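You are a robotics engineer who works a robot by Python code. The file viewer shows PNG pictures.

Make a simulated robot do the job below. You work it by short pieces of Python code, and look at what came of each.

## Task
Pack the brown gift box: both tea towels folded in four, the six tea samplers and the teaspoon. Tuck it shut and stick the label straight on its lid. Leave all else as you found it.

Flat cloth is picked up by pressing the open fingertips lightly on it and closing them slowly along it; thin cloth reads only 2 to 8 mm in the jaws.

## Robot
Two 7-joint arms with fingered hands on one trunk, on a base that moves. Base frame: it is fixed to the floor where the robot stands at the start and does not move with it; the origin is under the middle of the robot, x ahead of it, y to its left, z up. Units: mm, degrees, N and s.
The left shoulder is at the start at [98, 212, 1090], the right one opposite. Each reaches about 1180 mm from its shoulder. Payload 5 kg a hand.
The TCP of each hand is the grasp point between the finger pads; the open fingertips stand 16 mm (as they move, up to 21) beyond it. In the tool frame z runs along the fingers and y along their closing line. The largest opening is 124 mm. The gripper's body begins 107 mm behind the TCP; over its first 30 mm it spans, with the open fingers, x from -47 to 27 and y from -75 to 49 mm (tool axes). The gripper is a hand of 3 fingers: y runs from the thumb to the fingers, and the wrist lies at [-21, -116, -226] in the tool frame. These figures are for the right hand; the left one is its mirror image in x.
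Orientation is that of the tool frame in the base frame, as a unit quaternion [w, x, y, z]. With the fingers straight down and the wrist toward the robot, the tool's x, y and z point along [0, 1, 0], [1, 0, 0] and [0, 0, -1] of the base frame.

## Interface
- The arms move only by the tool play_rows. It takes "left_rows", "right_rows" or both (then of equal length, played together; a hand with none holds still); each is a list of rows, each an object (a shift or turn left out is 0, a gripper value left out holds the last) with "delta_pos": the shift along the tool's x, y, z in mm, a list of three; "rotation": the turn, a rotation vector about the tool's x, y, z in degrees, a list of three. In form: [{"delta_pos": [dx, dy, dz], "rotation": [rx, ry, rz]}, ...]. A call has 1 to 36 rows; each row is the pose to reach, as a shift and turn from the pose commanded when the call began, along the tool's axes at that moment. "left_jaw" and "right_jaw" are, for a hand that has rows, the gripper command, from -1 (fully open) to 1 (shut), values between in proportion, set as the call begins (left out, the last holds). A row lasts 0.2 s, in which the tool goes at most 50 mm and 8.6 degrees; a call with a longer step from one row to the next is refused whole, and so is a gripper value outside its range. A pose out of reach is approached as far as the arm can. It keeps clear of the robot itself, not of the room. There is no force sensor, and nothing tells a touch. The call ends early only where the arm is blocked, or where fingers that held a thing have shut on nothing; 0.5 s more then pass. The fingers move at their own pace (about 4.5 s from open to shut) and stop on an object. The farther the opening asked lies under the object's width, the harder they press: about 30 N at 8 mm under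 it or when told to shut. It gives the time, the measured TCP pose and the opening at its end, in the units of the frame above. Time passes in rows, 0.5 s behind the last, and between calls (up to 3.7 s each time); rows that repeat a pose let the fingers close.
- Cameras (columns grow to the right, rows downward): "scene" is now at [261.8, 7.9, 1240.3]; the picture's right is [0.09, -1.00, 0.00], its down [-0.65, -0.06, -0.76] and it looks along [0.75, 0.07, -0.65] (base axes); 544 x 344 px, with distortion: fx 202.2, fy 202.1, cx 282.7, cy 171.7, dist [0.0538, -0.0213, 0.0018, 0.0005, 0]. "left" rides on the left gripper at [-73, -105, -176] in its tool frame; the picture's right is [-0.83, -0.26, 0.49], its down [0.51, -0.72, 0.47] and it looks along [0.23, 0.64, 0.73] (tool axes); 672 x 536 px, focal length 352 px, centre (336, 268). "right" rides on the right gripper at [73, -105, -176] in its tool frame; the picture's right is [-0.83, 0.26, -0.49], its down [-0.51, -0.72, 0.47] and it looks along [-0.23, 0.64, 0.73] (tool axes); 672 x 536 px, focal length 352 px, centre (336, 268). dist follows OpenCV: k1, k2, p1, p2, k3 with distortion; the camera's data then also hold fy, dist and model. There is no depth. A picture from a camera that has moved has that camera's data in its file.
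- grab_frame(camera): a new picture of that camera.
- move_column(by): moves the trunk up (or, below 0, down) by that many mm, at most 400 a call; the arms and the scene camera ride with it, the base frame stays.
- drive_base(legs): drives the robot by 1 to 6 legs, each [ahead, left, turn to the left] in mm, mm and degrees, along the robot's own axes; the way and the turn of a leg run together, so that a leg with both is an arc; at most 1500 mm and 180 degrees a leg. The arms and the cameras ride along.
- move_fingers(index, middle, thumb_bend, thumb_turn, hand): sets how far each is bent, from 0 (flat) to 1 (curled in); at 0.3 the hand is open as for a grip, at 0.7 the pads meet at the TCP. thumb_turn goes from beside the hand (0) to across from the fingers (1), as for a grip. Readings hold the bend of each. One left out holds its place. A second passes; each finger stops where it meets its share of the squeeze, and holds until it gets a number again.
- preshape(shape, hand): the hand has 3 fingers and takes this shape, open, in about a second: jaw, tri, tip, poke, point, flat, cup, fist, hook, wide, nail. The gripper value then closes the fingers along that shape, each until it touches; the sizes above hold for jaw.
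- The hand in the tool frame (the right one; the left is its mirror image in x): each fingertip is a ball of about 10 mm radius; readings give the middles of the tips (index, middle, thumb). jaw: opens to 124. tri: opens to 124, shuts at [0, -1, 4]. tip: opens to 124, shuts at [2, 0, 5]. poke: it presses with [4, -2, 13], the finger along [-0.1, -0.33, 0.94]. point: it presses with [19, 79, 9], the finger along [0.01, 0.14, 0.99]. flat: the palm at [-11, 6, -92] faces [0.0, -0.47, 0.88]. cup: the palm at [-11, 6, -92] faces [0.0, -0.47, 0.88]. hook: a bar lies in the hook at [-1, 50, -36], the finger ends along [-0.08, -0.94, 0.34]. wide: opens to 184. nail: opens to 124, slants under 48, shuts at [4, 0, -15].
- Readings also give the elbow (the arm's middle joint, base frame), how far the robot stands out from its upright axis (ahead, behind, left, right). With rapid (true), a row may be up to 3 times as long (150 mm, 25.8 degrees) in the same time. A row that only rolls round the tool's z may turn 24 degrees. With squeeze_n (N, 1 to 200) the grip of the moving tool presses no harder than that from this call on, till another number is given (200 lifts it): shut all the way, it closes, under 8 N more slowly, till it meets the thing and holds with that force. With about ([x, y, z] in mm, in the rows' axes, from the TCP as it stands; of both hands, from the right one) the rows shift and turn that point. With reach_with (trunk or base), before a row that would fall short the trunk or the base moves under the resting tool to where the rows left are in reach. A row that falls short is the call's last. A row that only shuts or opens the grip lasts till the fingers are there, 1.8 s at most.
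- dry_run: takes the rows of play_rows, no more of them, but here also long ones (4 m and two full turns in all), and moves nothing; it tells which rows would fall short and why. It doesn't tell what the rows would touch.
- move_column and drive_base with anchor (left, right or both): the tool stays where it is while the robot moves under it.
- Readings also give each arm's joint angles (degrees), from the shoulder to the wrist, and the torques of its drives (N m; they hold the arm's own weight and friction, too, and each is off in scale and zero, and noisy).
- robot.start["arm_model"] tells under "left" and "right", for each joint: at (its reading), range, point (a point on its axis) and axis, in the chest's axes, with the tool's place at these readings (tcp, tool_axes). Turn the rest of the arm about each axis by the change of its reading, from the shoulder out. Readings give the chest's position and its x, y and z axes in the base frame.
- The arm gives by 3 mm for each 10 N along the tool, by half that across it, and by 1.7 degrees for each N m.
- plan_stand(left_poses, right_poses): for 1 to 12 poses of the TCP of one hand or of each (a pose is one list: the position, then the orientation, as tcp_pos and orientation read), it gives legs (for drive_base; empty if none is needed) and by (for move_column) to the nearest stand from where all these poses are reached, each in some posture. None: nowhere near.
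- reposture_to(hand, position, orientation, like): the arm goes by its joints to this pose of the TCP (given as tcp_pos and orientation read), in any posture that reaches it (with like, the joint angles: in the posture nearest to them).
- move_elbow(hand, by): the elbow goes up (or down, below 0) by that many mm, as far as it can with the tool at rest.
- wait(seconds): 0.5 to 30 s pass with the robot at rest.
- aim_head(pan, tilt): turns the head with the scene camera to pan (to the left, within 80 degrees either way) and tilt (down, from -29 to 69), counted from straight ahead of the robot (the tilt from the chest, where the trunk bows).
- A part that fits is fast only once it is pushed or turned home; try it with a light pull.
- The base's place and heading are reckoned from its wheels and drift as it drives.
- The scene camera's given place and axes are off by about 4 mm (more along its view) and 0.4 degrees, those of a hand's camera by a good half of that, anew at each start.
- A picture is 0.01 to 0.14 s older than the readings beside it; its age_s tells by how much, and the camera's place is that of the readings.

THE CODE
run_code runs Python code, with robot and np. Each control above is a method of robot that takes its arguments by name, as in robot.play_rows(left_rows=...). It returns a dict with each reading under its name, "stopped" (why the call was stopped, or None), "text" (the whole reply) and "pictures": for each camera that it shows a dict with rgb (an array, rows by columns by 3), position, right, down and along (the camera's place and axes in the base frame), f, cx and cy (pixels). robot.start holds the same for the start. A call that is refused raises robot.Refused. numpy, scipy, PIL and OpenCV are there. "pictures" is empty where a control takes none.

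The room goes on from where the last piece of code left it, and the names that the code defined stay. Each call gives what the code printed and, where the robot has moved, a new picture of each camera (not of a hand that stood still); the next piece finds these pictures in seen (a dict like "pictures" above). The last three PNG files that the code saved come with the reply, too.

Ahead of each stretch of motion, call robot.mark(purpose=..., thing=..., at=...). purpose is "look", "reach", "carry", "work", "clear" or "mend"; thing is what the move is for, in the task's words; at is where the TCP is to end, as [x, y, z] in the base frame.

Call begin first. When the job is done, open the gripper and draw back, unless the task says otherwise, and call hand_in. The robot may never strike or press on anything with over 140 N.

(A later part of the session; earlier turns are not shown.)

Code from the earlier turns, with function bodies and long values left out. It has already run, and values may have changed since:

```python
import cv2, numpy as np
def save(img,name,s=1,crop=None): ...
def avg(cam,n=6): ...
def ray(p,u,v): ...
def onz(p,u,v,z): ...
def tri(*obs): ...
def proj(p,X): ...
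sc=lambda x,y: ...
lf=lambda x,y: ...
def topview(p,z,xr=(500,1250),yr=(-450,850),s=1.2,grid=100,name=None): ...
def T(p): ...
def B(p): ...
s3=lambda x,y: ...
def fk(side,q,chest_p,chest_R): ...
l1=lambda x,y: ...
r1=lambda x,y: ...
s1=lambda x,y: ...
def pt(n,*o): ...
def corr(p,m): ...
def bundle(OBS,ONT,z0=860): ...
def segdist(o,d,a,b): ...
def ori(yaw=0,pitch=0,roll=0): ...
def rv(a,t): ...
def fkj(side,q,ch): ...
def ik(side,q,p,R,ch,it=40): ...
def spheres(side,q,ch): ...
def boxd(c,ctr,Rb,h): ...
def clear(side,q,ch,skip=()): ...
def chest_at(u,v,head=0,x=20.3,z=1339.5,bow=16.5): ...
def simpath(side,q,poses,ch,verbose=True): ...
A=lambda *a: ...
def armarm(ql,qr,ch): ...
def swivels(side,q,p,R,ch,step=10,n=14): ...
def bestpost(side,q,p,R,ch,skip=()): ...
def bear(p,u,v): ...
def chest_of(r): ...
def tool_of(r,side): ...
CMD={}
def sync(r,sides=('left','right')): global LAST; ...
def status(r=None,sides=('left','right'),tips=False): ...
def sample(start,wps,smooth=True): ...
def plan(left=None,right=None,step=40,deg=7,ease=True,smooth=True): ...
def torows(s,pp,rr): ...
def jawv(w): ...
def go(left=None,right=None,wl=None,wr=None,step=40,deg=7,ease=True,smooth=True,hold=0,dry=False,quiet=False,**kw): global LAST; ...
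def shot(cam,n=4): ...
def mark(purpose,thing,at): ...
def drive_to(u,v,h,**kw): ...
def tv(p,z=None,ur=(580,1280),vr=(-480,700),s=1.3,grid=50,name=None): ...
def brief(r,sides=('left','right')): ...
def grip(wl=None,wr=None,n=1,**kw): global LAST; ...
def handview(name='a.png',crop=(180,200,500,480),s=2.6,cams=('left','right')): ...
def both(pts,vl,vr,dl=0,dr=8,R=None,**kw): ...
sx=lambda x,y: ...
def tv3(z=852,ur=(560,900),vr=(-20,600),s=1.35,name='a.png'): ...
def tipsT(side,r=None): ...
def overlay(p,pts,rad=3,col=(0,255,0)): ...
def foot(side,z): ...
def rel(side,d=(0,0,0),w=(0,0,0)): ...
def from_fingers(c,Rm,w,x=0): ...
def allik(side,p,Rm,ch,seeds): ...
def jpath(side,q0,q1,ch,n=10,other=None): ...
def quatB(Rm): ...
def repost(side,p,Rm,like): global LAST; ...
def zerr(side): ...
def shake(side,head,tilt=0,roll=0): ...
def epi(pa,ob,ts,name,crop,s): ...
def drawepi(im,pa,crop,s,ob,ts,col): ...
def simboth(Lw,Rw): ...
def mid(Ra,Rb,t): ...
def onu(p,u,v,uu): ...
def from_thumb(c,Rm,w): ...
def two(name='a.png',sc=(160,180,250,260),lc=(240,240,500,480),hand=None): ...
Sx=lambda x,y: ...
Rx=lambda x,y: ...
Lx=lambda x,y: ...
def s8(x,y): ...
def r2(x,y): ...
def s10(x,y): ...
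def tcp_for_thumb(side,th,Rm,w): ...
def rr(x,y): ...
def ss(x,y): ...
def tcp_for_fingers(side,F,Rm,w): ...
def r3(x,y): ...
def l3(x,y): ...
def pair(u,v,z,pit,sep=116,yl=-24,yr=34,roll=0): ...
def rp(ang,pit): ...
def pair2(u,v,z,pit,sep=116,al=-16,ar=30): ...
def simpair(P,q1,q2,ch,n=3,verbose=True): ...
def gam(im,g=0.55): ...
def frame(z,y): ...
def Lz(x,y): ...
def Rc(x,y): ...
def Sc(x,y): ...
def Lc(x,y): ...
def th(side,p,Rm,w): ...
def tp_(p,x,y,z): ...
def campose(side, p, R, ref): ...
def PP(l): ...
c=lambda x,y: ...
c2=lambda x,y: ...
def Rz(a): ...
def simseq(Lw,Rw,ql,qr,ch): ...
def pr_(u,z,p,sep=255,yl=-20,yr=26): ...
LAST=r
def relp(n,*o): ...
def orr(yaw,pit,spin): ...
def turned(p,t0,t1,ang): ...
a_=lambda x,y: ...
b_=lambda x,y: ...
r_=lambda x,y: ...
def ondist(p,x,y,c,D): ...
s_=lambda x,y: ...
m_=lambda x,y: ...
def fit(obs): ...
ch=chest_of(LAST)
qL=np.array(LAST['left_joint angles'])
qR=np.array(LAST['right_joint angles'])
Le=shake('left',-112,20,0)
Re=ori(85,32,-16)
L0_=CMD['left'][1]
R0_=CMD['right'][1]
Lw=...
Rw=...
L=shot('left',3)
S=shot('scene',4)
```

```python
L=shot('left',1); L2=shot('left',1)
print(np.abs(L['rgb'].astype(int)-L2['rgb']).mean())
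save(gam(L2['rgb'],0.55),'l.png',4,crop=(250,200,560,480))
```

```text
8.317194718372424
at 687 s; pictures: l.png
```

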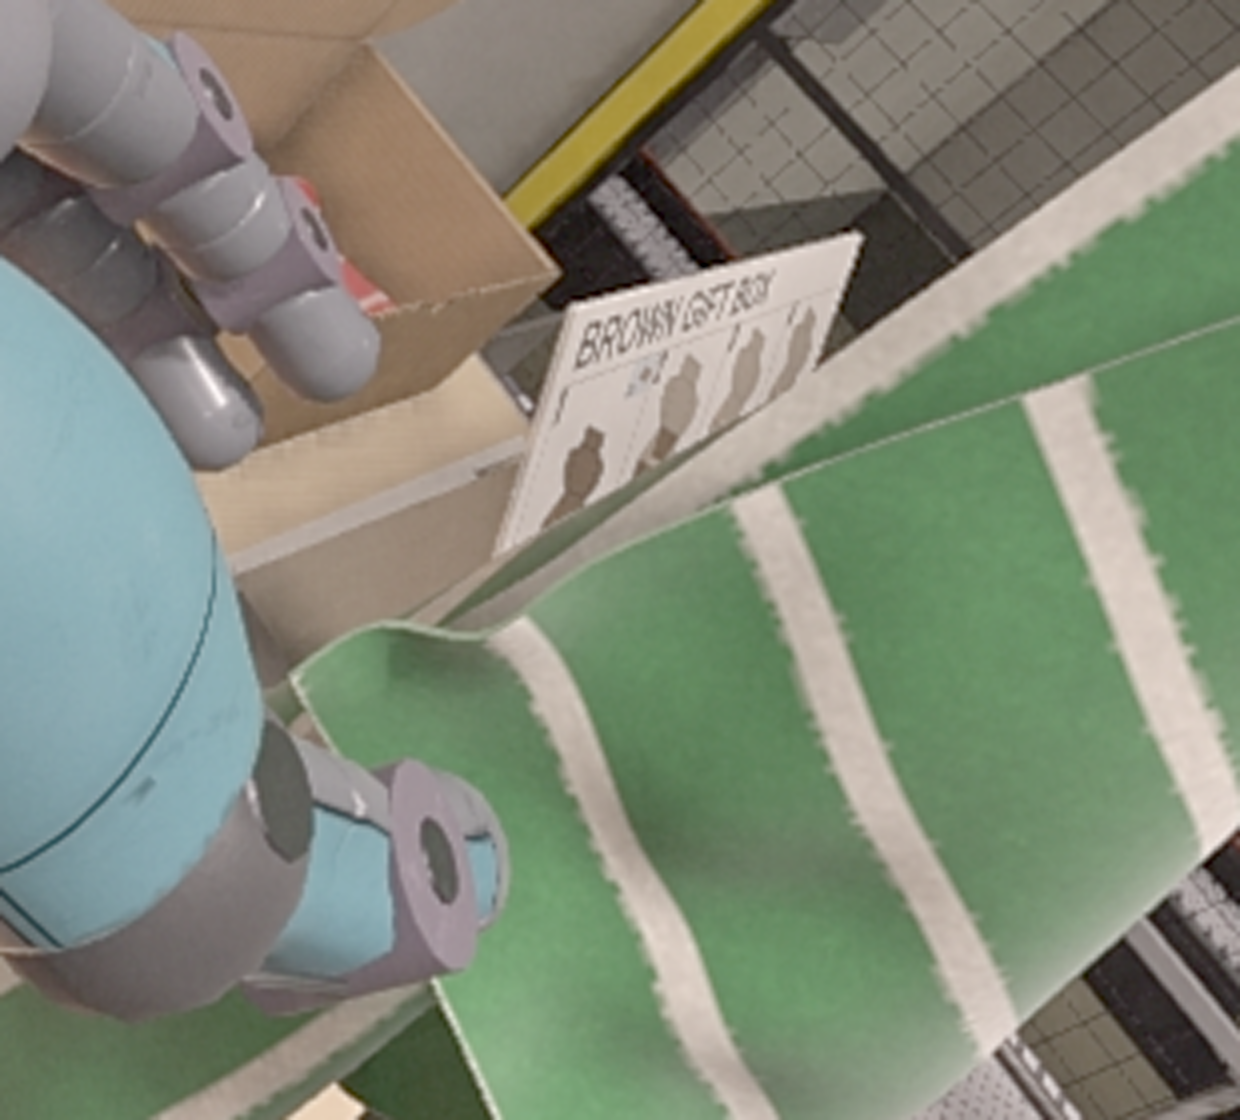

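```python
L=L2; p_,R_=tool_of(LAST,'left')
obs=[(293,680,-5),(508,625,35),(757,492,74.4),(1056,387,113.8)]
fit(obs[1:])
for x,y in [(293,680),(508,625),(757,492)]:
  o,d=ray(L,*m_(x,y)); o=T(o); d=T(d); d/=np.linalg.norm(d)
  print([(np.round(o+d*D),np.round(R_.T@(o+d*D-p_))) for D in (200,215,230)])
# white edge: line in this view against the earlier view from (712,364,1170)
Lp=campose('left',np.array([712.3,364.1,1169.8]),shake('left',-82,12,0),L)
def plane(p,a,b):
    o,d1=ray(p,*a); _,d2=ray(p,*b); n=np.cross(T(d1),T(d2)); return T(o),n/np.linalg.norm(n)
o1,n1=plane(Lp,(160+630/3,170+793/3),(160+1050/3,170+635/3))
for x,y in [(500,590),(700,460),(900,310)]:
    o,d=ray(L,*m_(x,y)); o=T(o); d=T(d); X=o+d*((o1-o)@n1)/(d@n1); print('white',np.round(X),np.round(R_.T@(X-p_)))
```

```text
[ 711.  244. 1158.] [-0.2 -0.3  0.9] [-0.8 -1.8  1.5  3.5 -0.7 -1.6] [array([ 15., -12.,   7.]), array([-20., -15.,   7.]), array([-59., -18.,   7.])]
[(array([ 713.,  258., 1172.]), array([  6., -17., -11.])), (array([ 714.,  247., 1163.]), array([ 12., -11.,   2.])), (array([ 715.,  235., 1153.]), array([18., -4., 14.]))]
[(array([ 702.,  241., 1195.]), array([-22., -19.,   1.])), (array([ 702.,  228., 1187.]), array([-18., -13.,  14.])), (array([ 703.,  216., 1179.]), array([-15.,  -6.,  27.]))]
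[(array([ 696.,  224., 1228.]), array([-60., -16.,   6.])), (array([ 696.,  210., 1223.]), array([-59., -10.,  20.])), (array([ 696.,  196., 1217.]), array([-58.,  -3.,  33.]))]
white [ 707.  226. 1188.] [-19.  -8.  13.]
white [ 704.  222. 1224.] [-55.  -8.   6.]
white [ 704.  213. 1256.] [-88.  -4.   3.]
at 687 s; pictures: none, as the robot has not moved
```

```python
ch=chest_of(LAST); qL=np.array(LAST['left_joint angles']); qR=np.array(LAST['right_joint angles'])
Rw=PP([(690,180,1400,90,-5,-16)])
simseq([CMD['left']],Rw,qL,qR,ch)
go(right=Rw,deg=3.5)
```

```text
[ 722.  240. 1174.] e 0 [ 69  40 -33  71 123 -83   7] ('fence', (157, 'fore')) | [ 690.  180. 1400.] e 0 [ 141   17 -103   84  119  -57  -22] ('sign', (404, 'thumb')) (212, 'cam', 'knuckle')
t 690.1 stopped None base [33.2, -71.4, 20.5] chest [  38.3  -76.1 1340.8]
right tcp [ 689.7  179.5 1399.8] err [-0.3 -0.5 -0.2] [-0.  -0.   0.3] w 0.0 elb [ 490.2 -329.4 1597. ] q [ 142.   18. -103.   85.  120.  -57.  -22.] {'sign': (403, 'thumb'), 'fence': (481, 'knuckle'), 'lid': (500, 'thumb')}
at 690 s; pictures: scene, right
```

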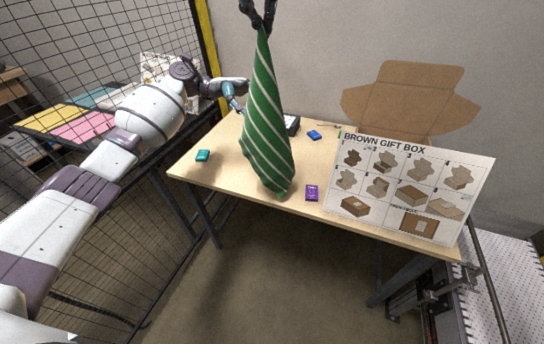

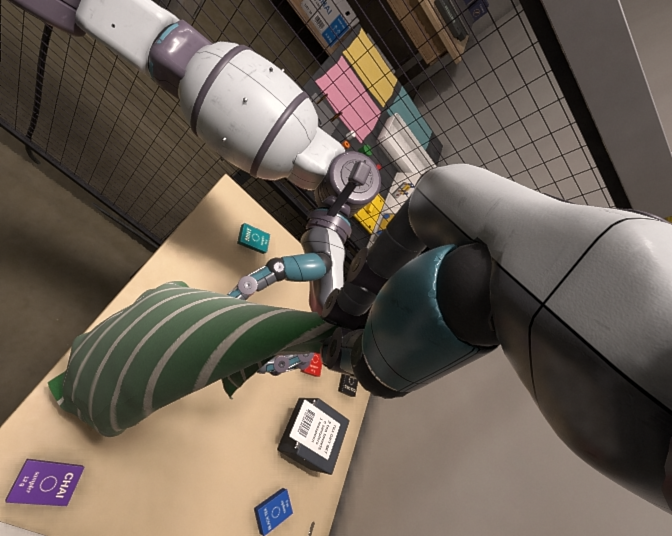

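```python
L=shot('left',1); S=shot('scene',2)
save(gam(L['rgb'],0.55),'l.png',4,crop=(250,200,560,480)); save(S['rgb'],'s.png',7,crop=(200,10,330,200)); save(gam(L['rgb'],0.6),'l2.png',2)
```

```text
at 693 s; pictures: l.png, s.png, l2.png
```

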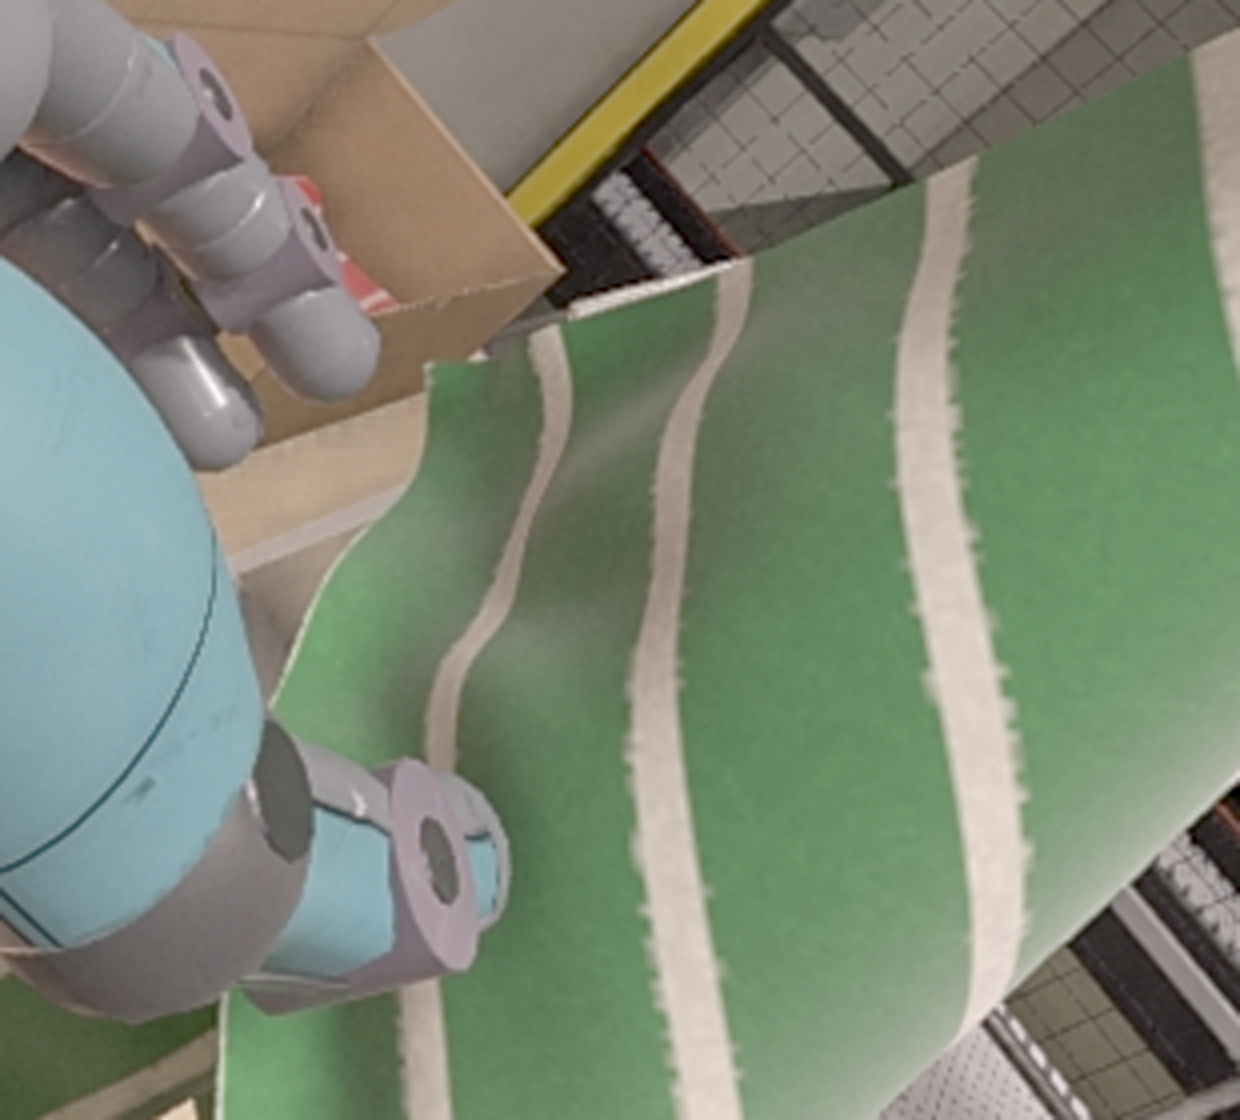

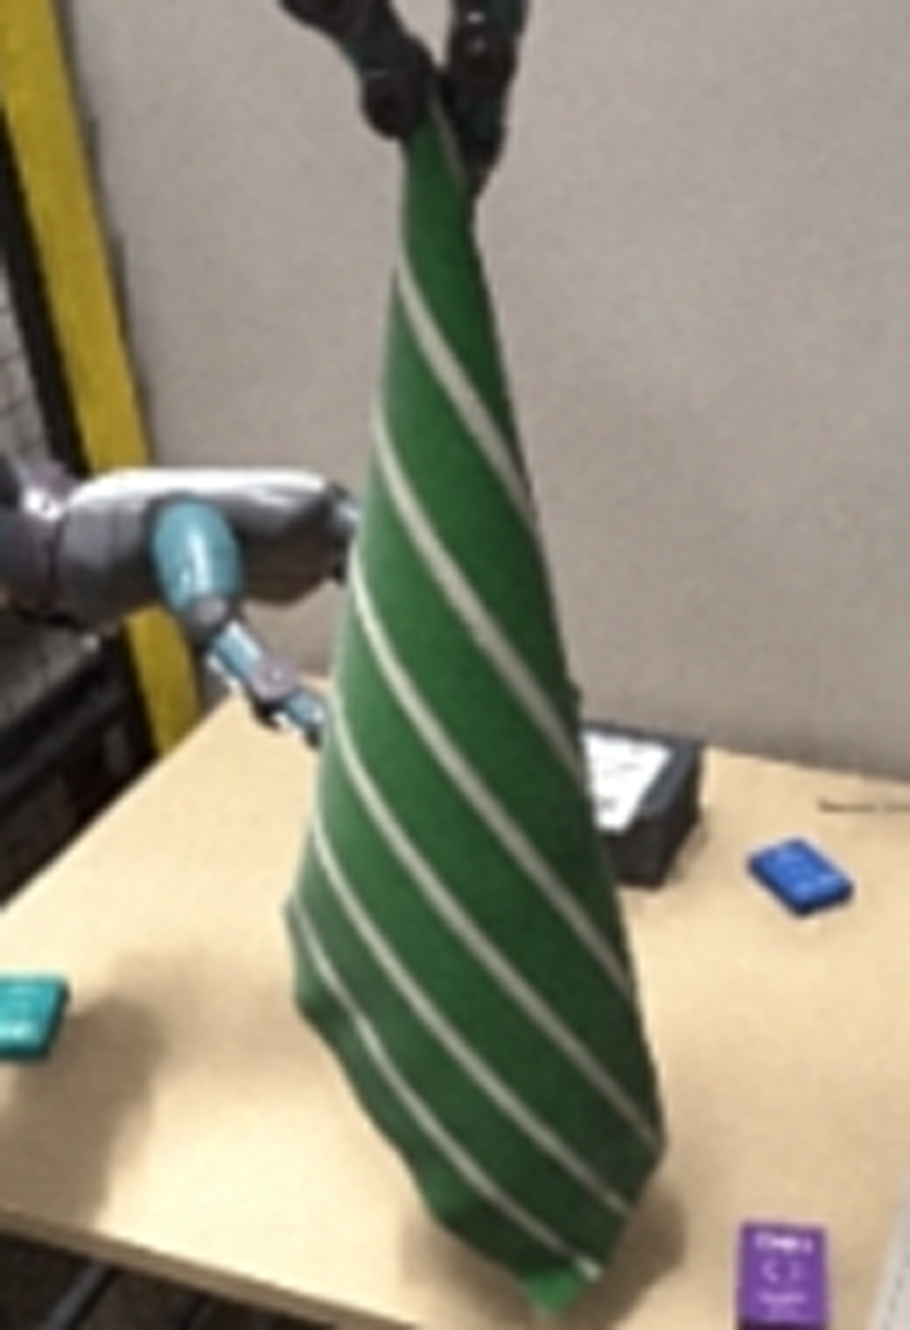

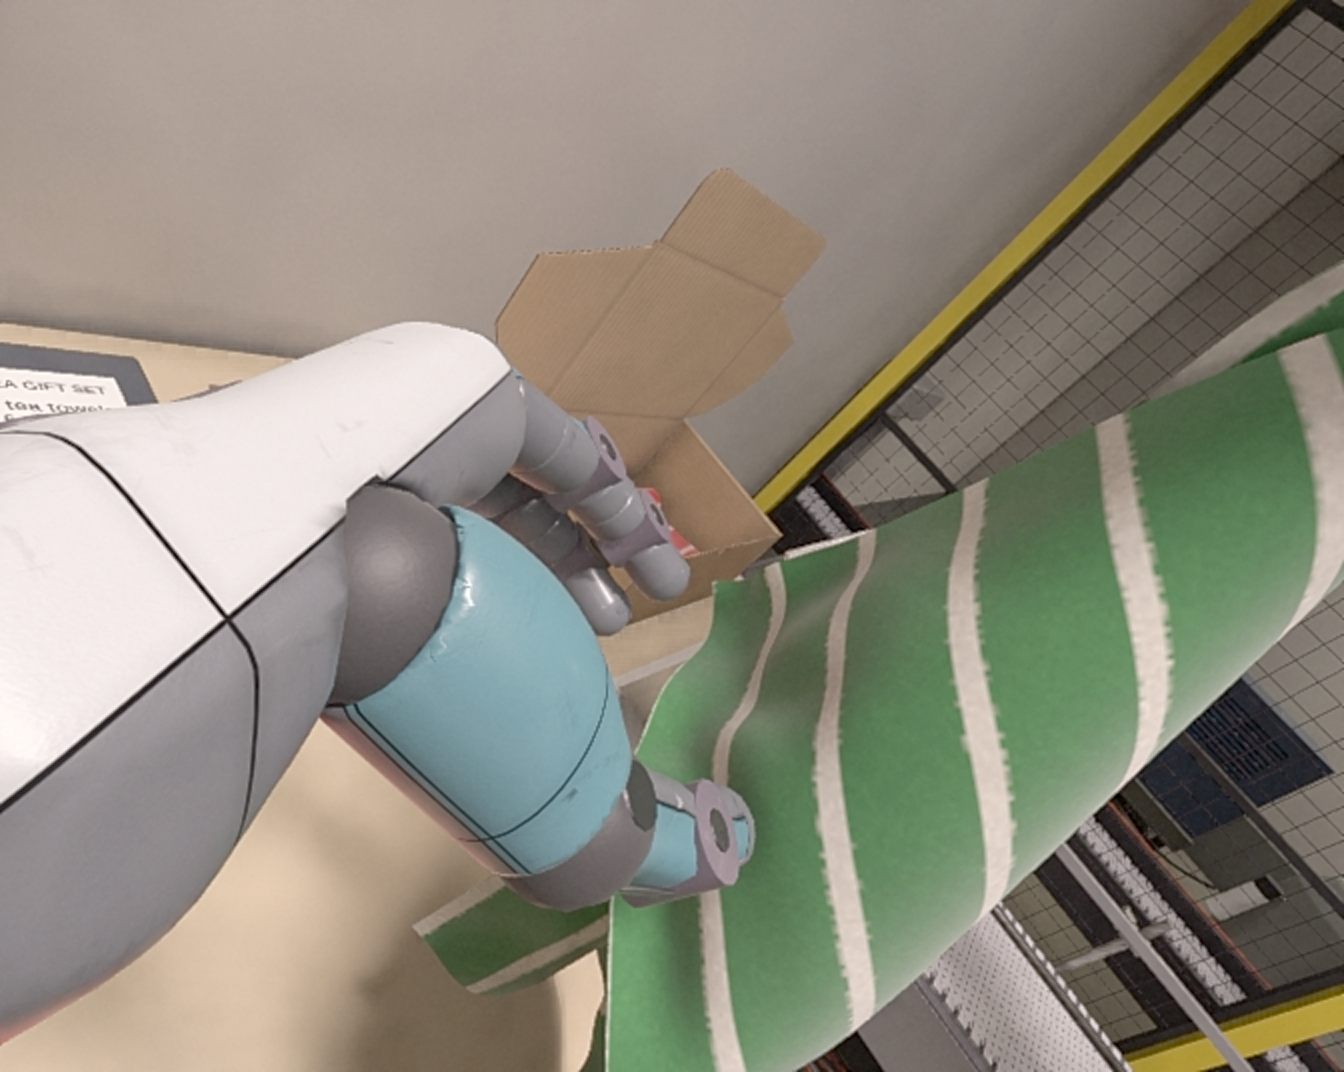

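```python
Rr=shot('right',2); L=shot('left',2)
save(gam(Rr['rgb'],0.55),'r.png',8,crop=(180,300,340,420))
pt('B',(L,*m_(428,368)),(Rr,232,397))
pt('B3',(L,*m_(428,368)),(Rr,232,397),(S,200+579/7,10+688/7))
fit([(428,368,0),(544,326,35),(736,260,74.4),(953,166,113.8)])
```

```text
B [ 750.2  170.2 1168.6] [1.5, 1.5]
B3 [ 752.5  164.8 1169.9] [3.2, 6.7, 8.7]
[ 752.  168. 1167.] [-0.3  0.2  0.9] [-0.6  0.9  1.9 -0.6 -2.  -1.   0.7  0.7] [array([-10.,  60.,  49.]), array([-39.,  45.,  36.]), array([-72.,  29.,  22.])]
at 696 s; pictures: r.png
```

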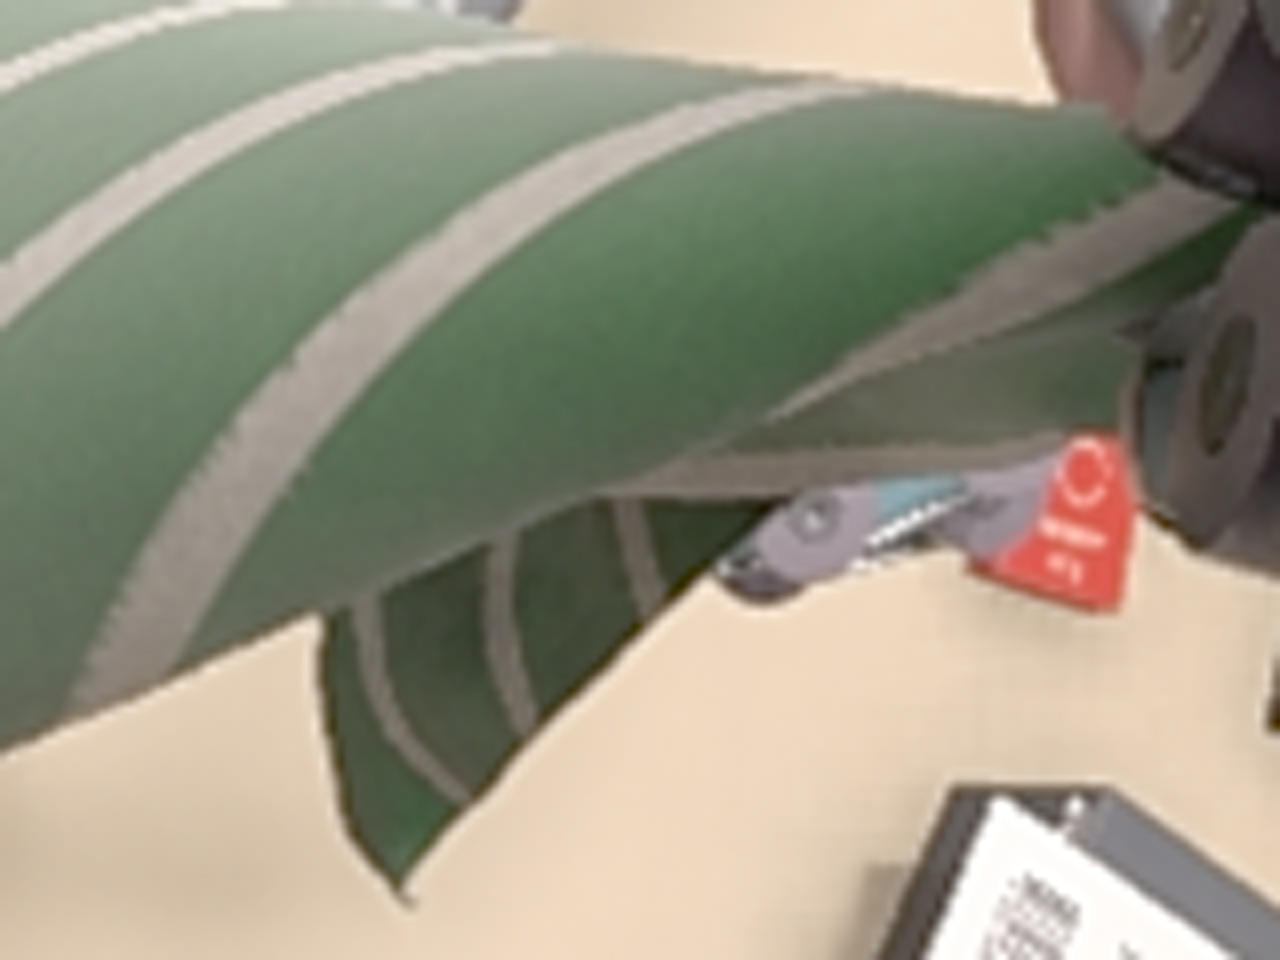

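```python
ch=chest_of(LAST); qL=np.array(LAST['left_joint angles']); qR=np.array(LAST['right_joint angles'])
Lw=[(np.array([748,300,1205.]),shake('left',-115,18,0)),(np.array([752,308,1220.]),shake('left',-114,18,0))]
Rw=PP([(690,180,1425,105,-5,-16),(690,180,1428,150,-5,-16)])
simseq(Lw,Rw,qL,qR,ch)
```

```text
[ 748.  300. 1205.] e 0 [ 74  40 -33  61 125 -87   6] ('fence', (117, 'fore')) | [ 690.  180. 1425.] e 0 [137  17 -97  79 126 -64 -41] ('sign', (421, 'thumb')) (270, 'cam', 'knuckle')
[ 752.  308. 1220.] e 0 [ 75  40 -33  61 125 -87   7] ('fence', (111, 'fore')) | [ 690.  180. 1428.] e 0 [128  10 -85  61 136 -91 -87] ('sign', (383, 'elbow')) (295, 'cam', 'knuckle')
at 696 s; pictures: none, as the robot has not moved
```

```python
Rw=PP([(690,180,1425,103,-5,-16),(690,180,1428,142,-5,-16)])
go(left=Lw,right=Rw,step=20,deg=4.5)
```

```text
t 698.9 stopped None base [33.2, -71.4, 20.5] chest [  37.6  -76.1 1340.8]
left tcp [ 751.7  307.4 1220.1] err [-0.3 -0.6  0.1] [ 0.3 -0.   0.2] w 61.4 elb [ 312.9  479.2 1164.9] q [ 75.  40. -32.  61. 124. -87.   7.] {'fence': (113, 'fore'), 'disp': (353, 'knuckle'), 'sign': (407, 'knuckle')}
right tcp [ 688.7  179.2 1428.3] err [-1.3 -0.8  0.3] [ 0.2 -0.2 -0.2] w 0.0 elb [ 533.5 -281.  1521. ] q [129.  13. -86.  66. 135. -85. -79.] {'sign': (389, 'elbow'), 'lid': (462, 'fore'), 'flaps': (493, 'thumb')}
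at 699 s; pictures: scene, right, left
```

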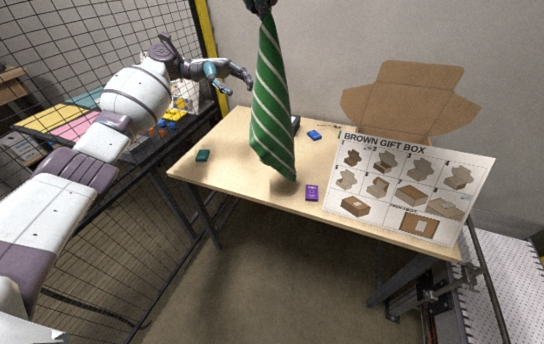

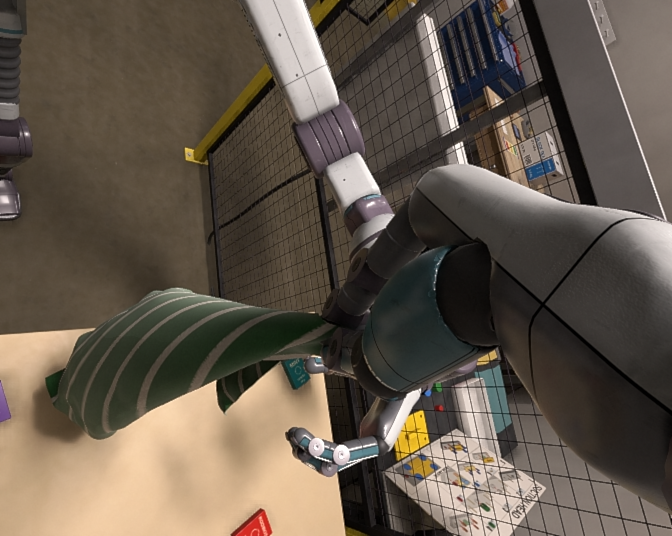

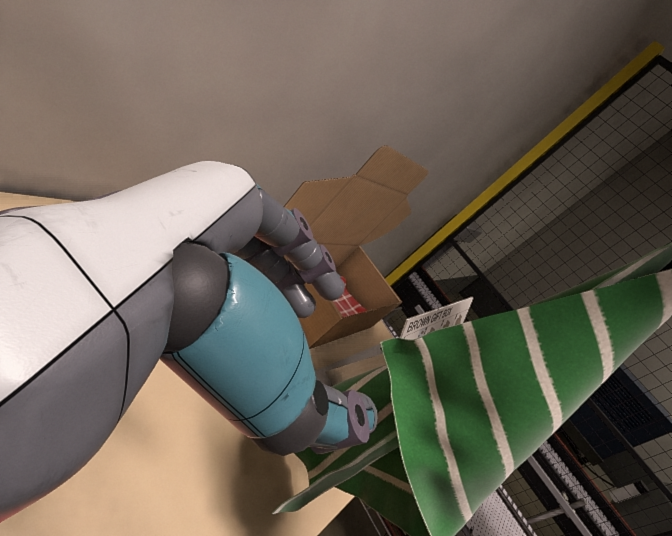

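```python
Rr=shot('right',1); L=shot('left',1); S=shot('scene',2)
save(gam(Rr['rgb'],0.55),'r.png',6,crop=(140,280,360,450)); save(gam(L['rgb'],0.55),'l.png',4,crop=(290,220,620,500)); save(S['rgb'],'s.png',7,crop=(200,0,330,200))
```

```text
at 700 s; pictures: r.png, l.png, s.png
```

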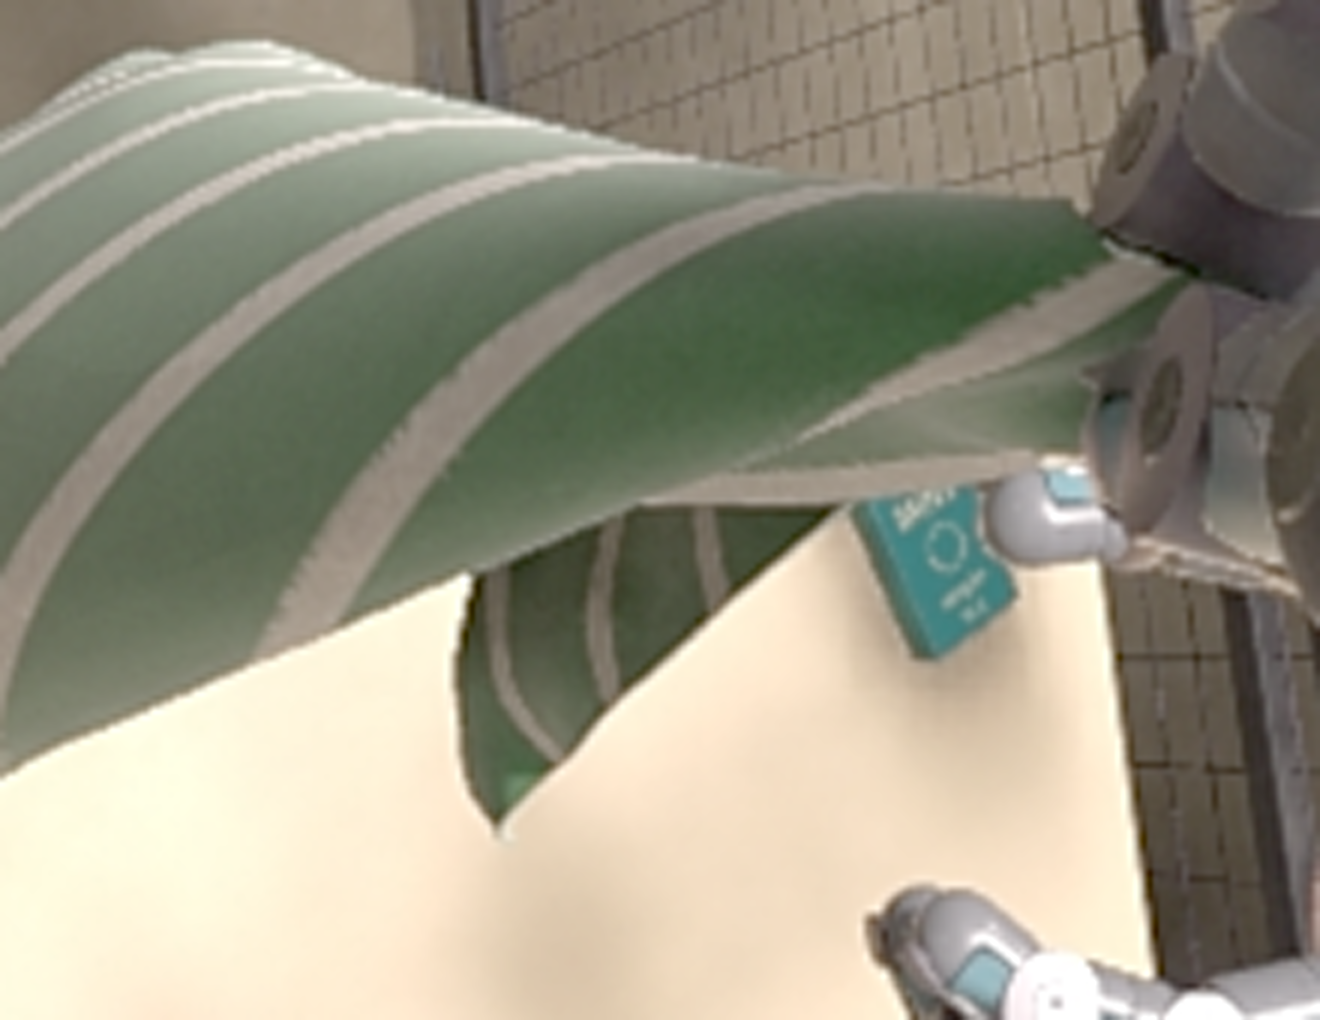

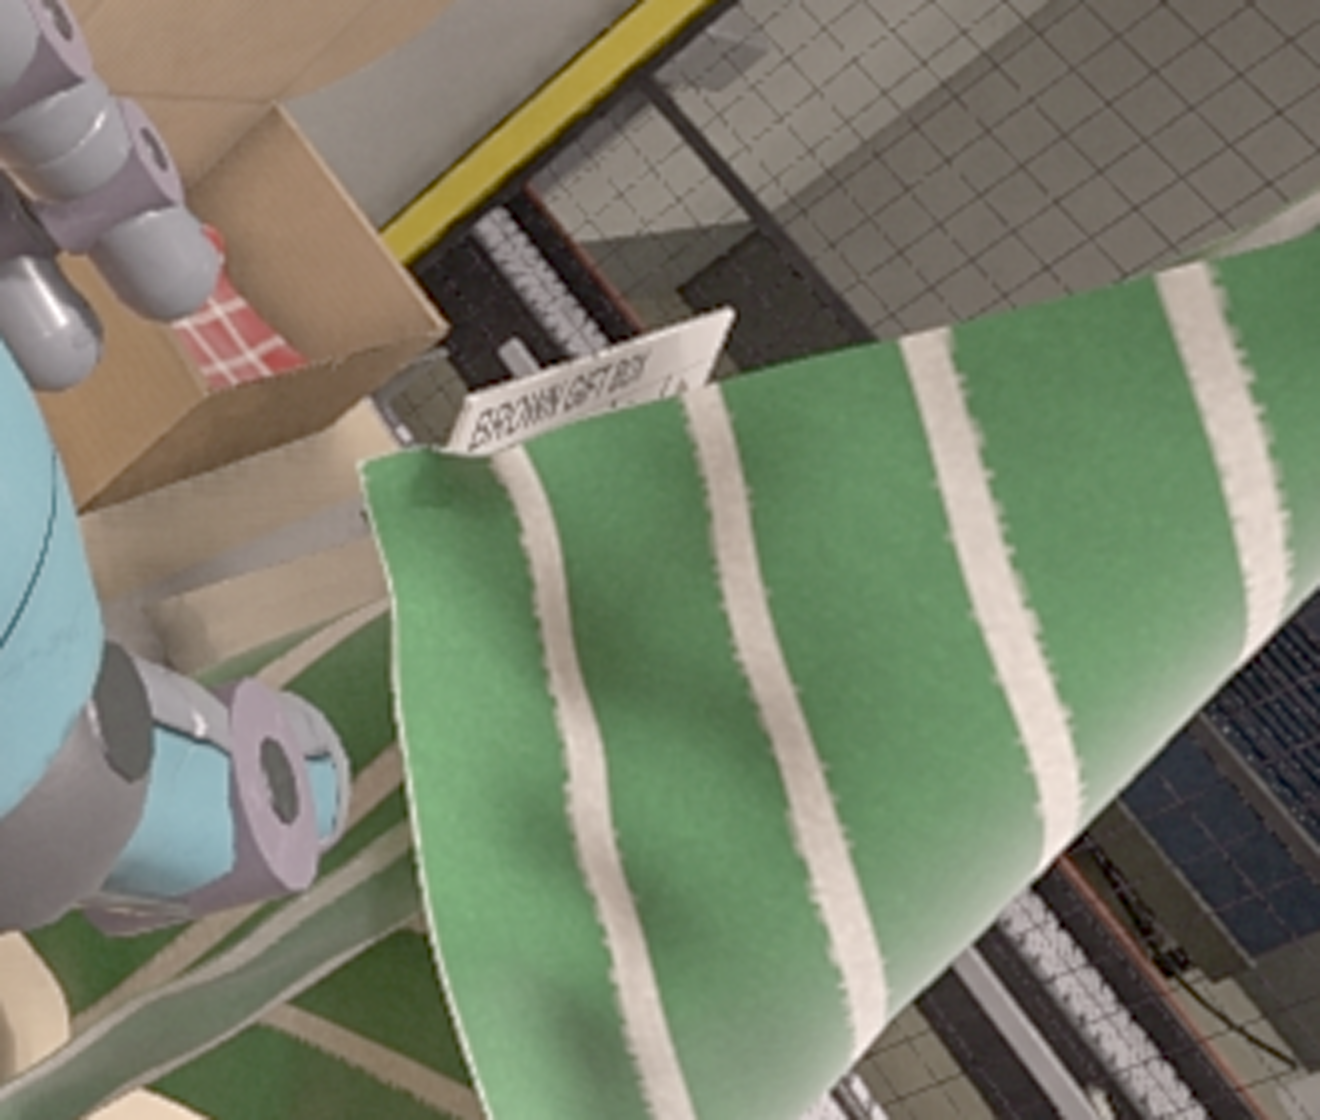

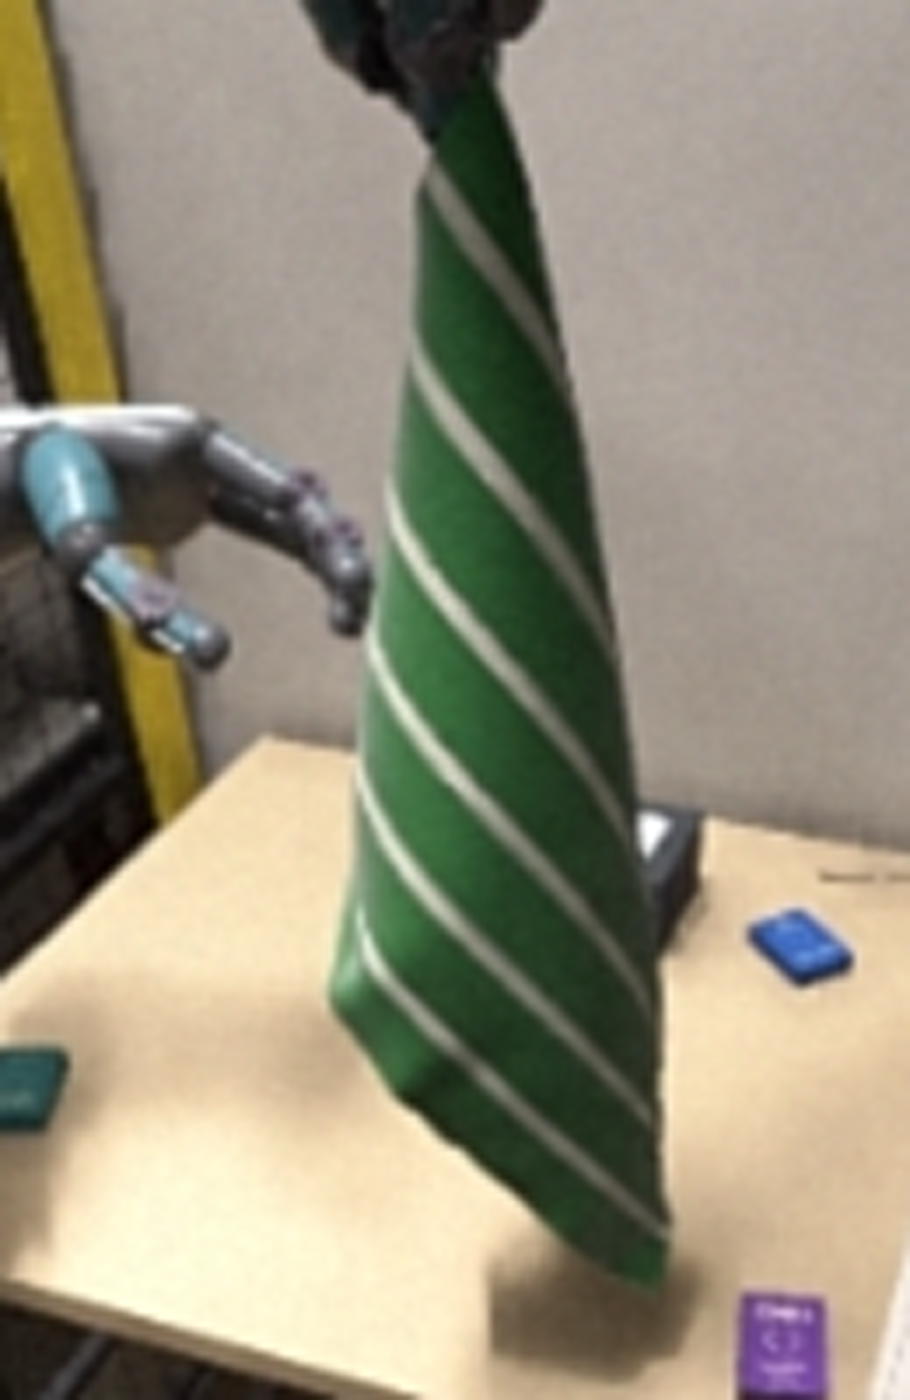

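```python
r_=lambda x,y:(140+x/6,280+y/6); m2=lambda x,y:(290+x/4,220+y/4)
Bc=pt('B',(L,*m2(360,463)),(Rr,*r_(503,840)))
s7=pt('s7',(L,*m2(507,450)),(Rr,*r_(558,762)))
s6=pt('s6',(L,*m2(702,390)),(Rr,*r_(610,703)))
s5=pt('s5',(L,*m2(924,333)),(Rr,*r_(718,607)))
def epi(p1,xy,p2,curve):
    best=None
    for t in np.linspace(0,len(curve)-1.001,60):
        i=int(t); q=np.array(curve[i])*(1-(t-i))+np.array(curve[i+1])*(t-i)
        X,e=tri((p1,*xy),(p2,*q))
        if best is None or sum(e)<best[0]: best=(sum(e),T(X))
    return best
edge=[m2(360,463),m2(392,590),m2(400,720),m2(425,900),m2(490,1115)]
for x,y in [(468,780),(455,660),(470,580)]: print(epi(Rr,r_(x,y),L,edge))
```

```text
B [ 754.3  209.6 1195.4] [1.4, 1.4]
s7 [ 738.9  207.4 1223.9] [1.8, 1.8]
s6 [ 727.   198.8 1260.7] [1.8, 1.8]
s5 [ 712.9  197.8 1298.4] [1.5, 1.5]
(0.2, array([ 744.6,  206.7, 1189.8]))
(0.6, array([ 723.4,  210.1, 1181. ]))
(0.2, array([ 709.9,  216.9, 1175.6]))
at 700 s; pictures: none, as the robot has not moved
```

```python
ch=chest_of(LAST); qL=np.array(LAST['left_joint angles']); qR=np.array(LAST['right_joint angles'])
Ls=shake('left',-134,20,0); g=np.array([733,208,1203.])
Lw=[(g-Ls[:,2]*52+Ls[:,1]*3,shake('left',-128,20,0)),(g,Ls)]
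simseq(Lw,[CMD['right']]*2,qL,qR,ch)
go(left=Lw,step=15,deg=4)
L=shot('left',1); Rr=shot('right',1); print(tipsT('left'))
save(gam(Rr['rgb'],0.55),'r.png',6,crop=(140,280,360,450)); save(gam(L['rgb'],0.55),'l.png',4,crop=(250,200,560,480))
```

```text
[ 769.  241. 1221.] e 0 [ 83  30 -37  49 123 -98   0] ('fence', (180, 'fore')) | [ 690.  180. 1428.] e 0 [129  12 -86  65 135 -85 -80] ('sign', (388, 'elbow')) (249, 'cam', 'knuckle')
[ 733.  208. 1203.] e 0 [ 79  31 -37  57 124 -99   1] ('fence', (204, 'fore')) | [ 690.  180. 1428.] e 0 [129  12 -86  65 135 -85 -80] ('sign', (388, 'elbow')) (226, 'cam', 'knuckle')
t 702.9 stopped None base [33.2, -71.4, 20.5] chest [  38.2  -76.  1340.8]
left tcp [ 733.5  207.7 1202.2] err [ 0.5 -0.3 -0.8] [ 0.2  0.  -0.2] w 61.4 elb [ 370.2  420.4 1166.1] q [ 79.  31. -37.  57. 124. -99.   1.] {'fence': (205, 'fore'), 'sign': (285, 'knuckle'), 'disp': (333, 'knuckle')}
[[ 757.4  174.2 1207.4]
 [ 763.5  180.6 1185.4]
 [ 701.2  234.3 1201.6]]
at 703 s; pictures: scene, left, r.png, l.png
```

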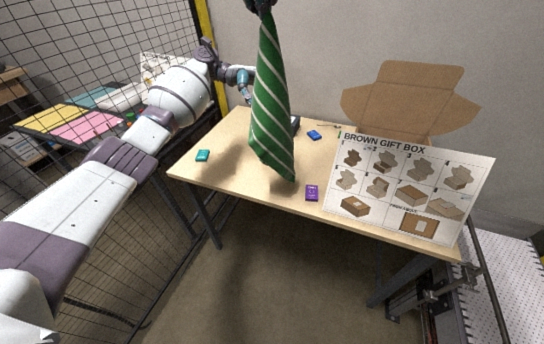

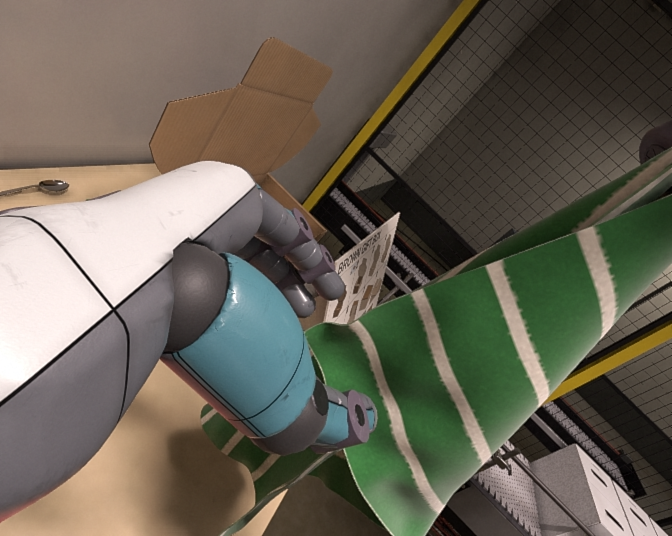

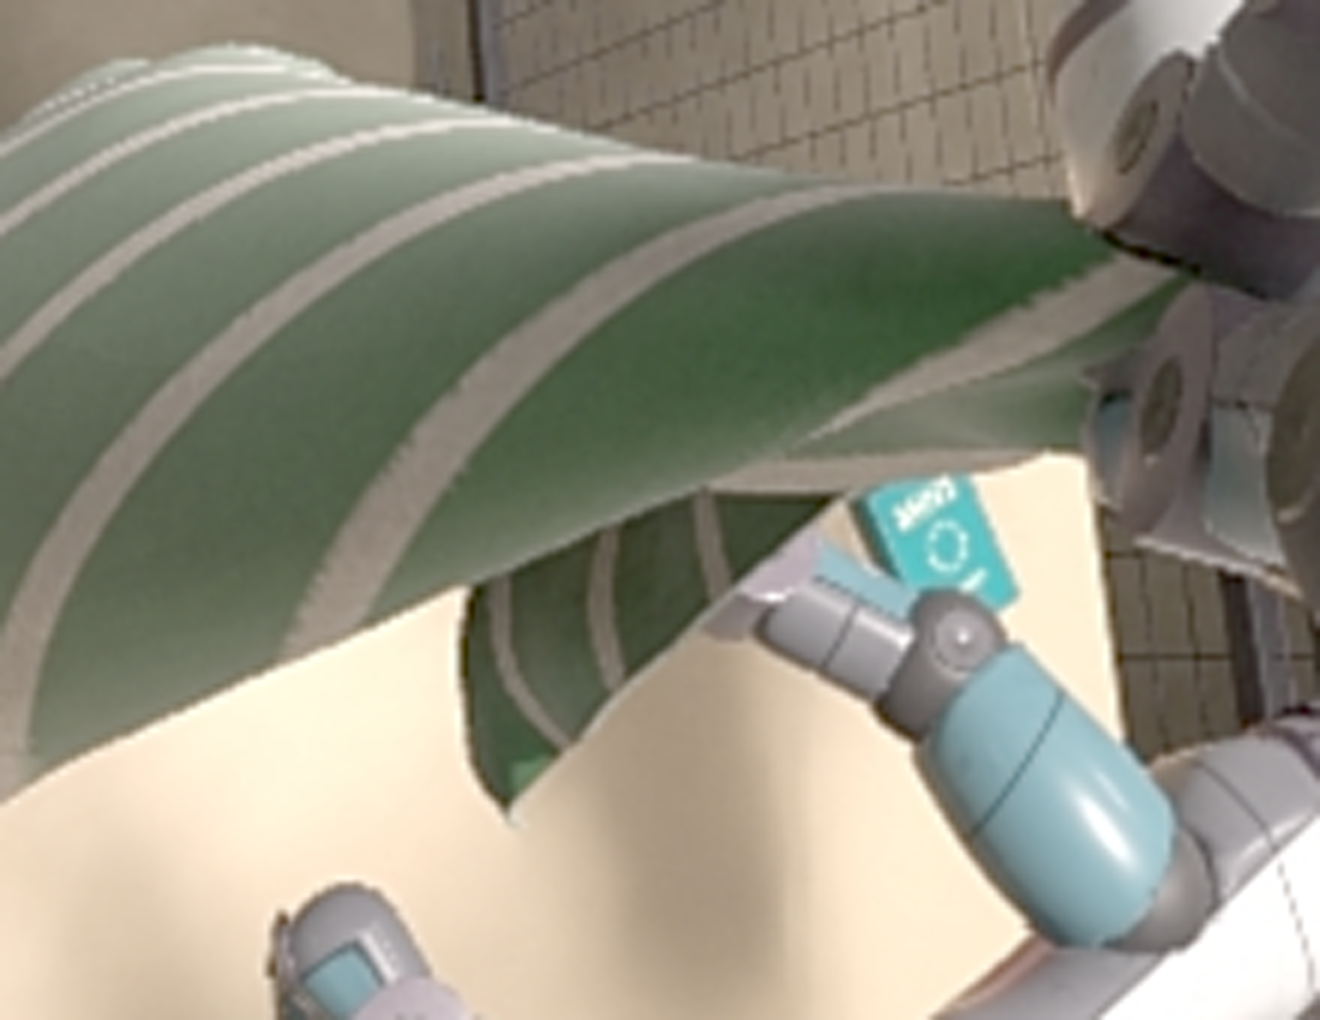

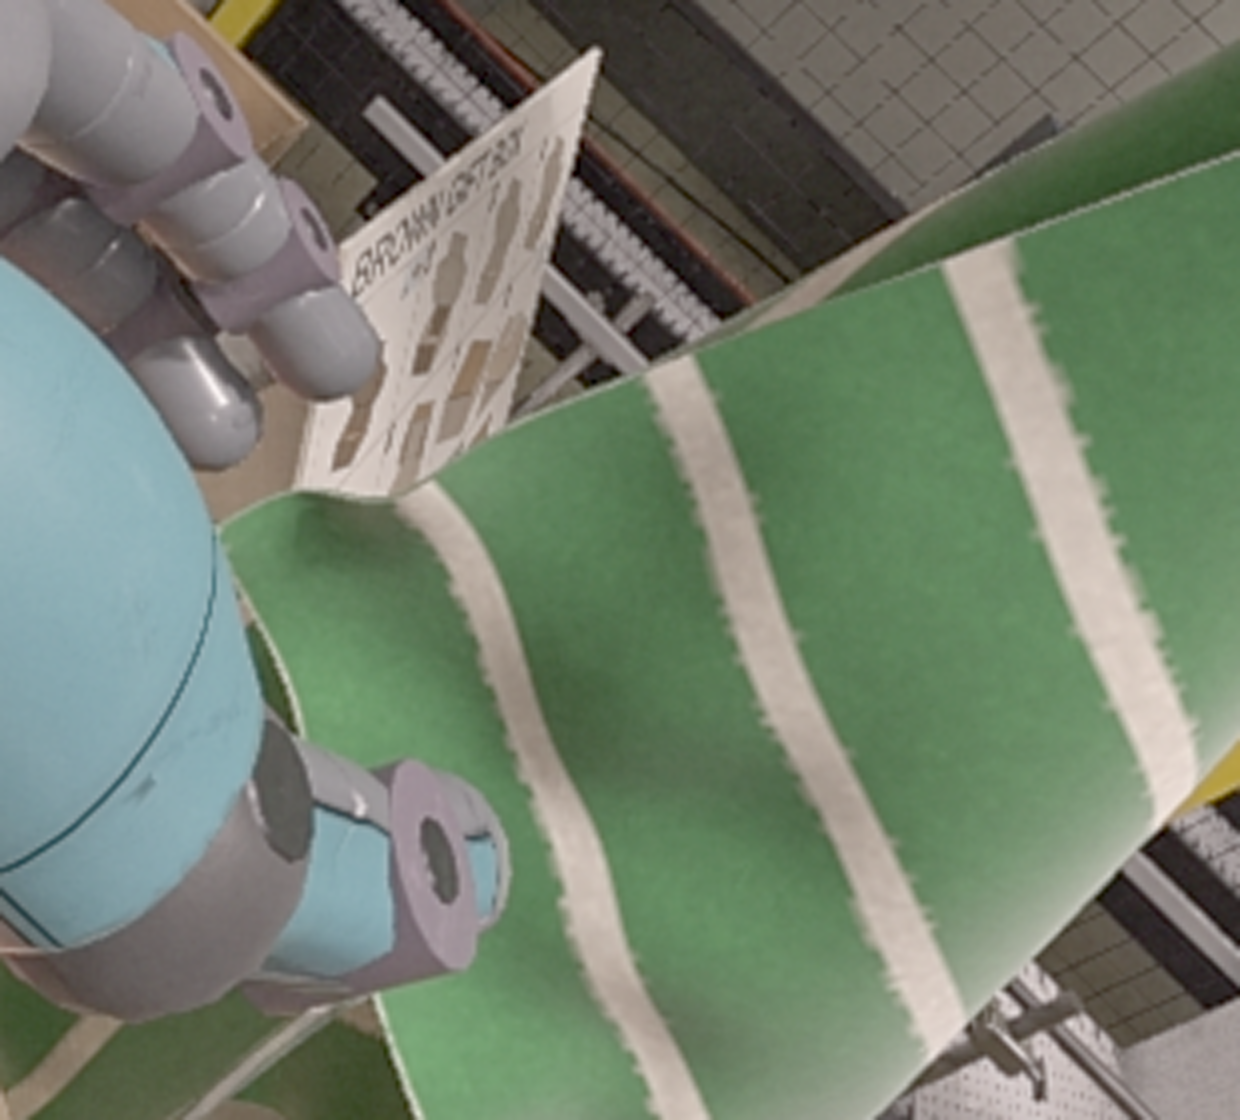

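```python
p_,R_=CMD['left']
go(left=[(p_+R_@np.array([-5,3,6.]),R_)],wl=0,step=1.0,ease=False,hold=2)
print(tipsT('left'))
go(left=[(np.array([728,262,1212.]),shake('left',-108,20,0))],right=PP([(690,180,1420,112,8,-12)]),step=12,deg=5)
L=shot('left',1); Rr=shot('right',1); print(tipsT('left'))
save(gam(Rr['rgb'],0.55),'r.png',2); save(gam(L['rgb'],0.55),'l.png',2)
```

```text
t 709.0 stopped None base [33.2, -71.4, 20.5] chest [  38.2  -76.  1340.8]
left tcp [ 729.6  200.1 1206.2] err [-0.4 -0.6  0.6] [ 0.1 -0.1 -0.1] w 0.0 elb [ 367.6  422.2 1163. ] q [ 78.  31. -37.  59. 124. -98.   2.] {'fence': (209, 'fore'), 'sign': (279, 'knuckle'), 'flaps': (331, 'knuckle')}
[[ 726.8  191.8 1213.7]
 [ 734.4  198.2 1190.3]
 [ 723.1  203.3 1202.3]]
t 711.9 stopped None base [33.2, -71.4, 20.5] chest [  37.9  -76.1 1341.1]
left tcp [ 727.2  262.1 1212.3] err [-0.8  0.1  0.3] [ 0.1  0.1 -0. ] w 0.0 elb [ 261.4  502.  1138. ] q [ 67.  45. -31.  78. 122. -74.  15.] {'fence': (134, 'fore'), 'disp': (362, 'knuckle'), 'sign': (365, 'knuckle')}
right tcp [ 687.7  179.6 1420.8] err [-2.3 -0.4  0.8] [ 0.2 -0.2  0. ] w 0.0 elb [ 529.5 -351.6 1516.1] q [129.  21. -89.  78. 134. -63. -50.] {'sign': (387, 'elbow'), 'lid': (454, 'fore'), 'flaps': (486, 'thumb')}
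[[ 726.3  253.8 1220.2]
 [ 732.3  262.5 1196.4]
 [ 719.9  262.1 1208.4]]
at 712 s; pictures: scene, right, left, r.png, l.png
```

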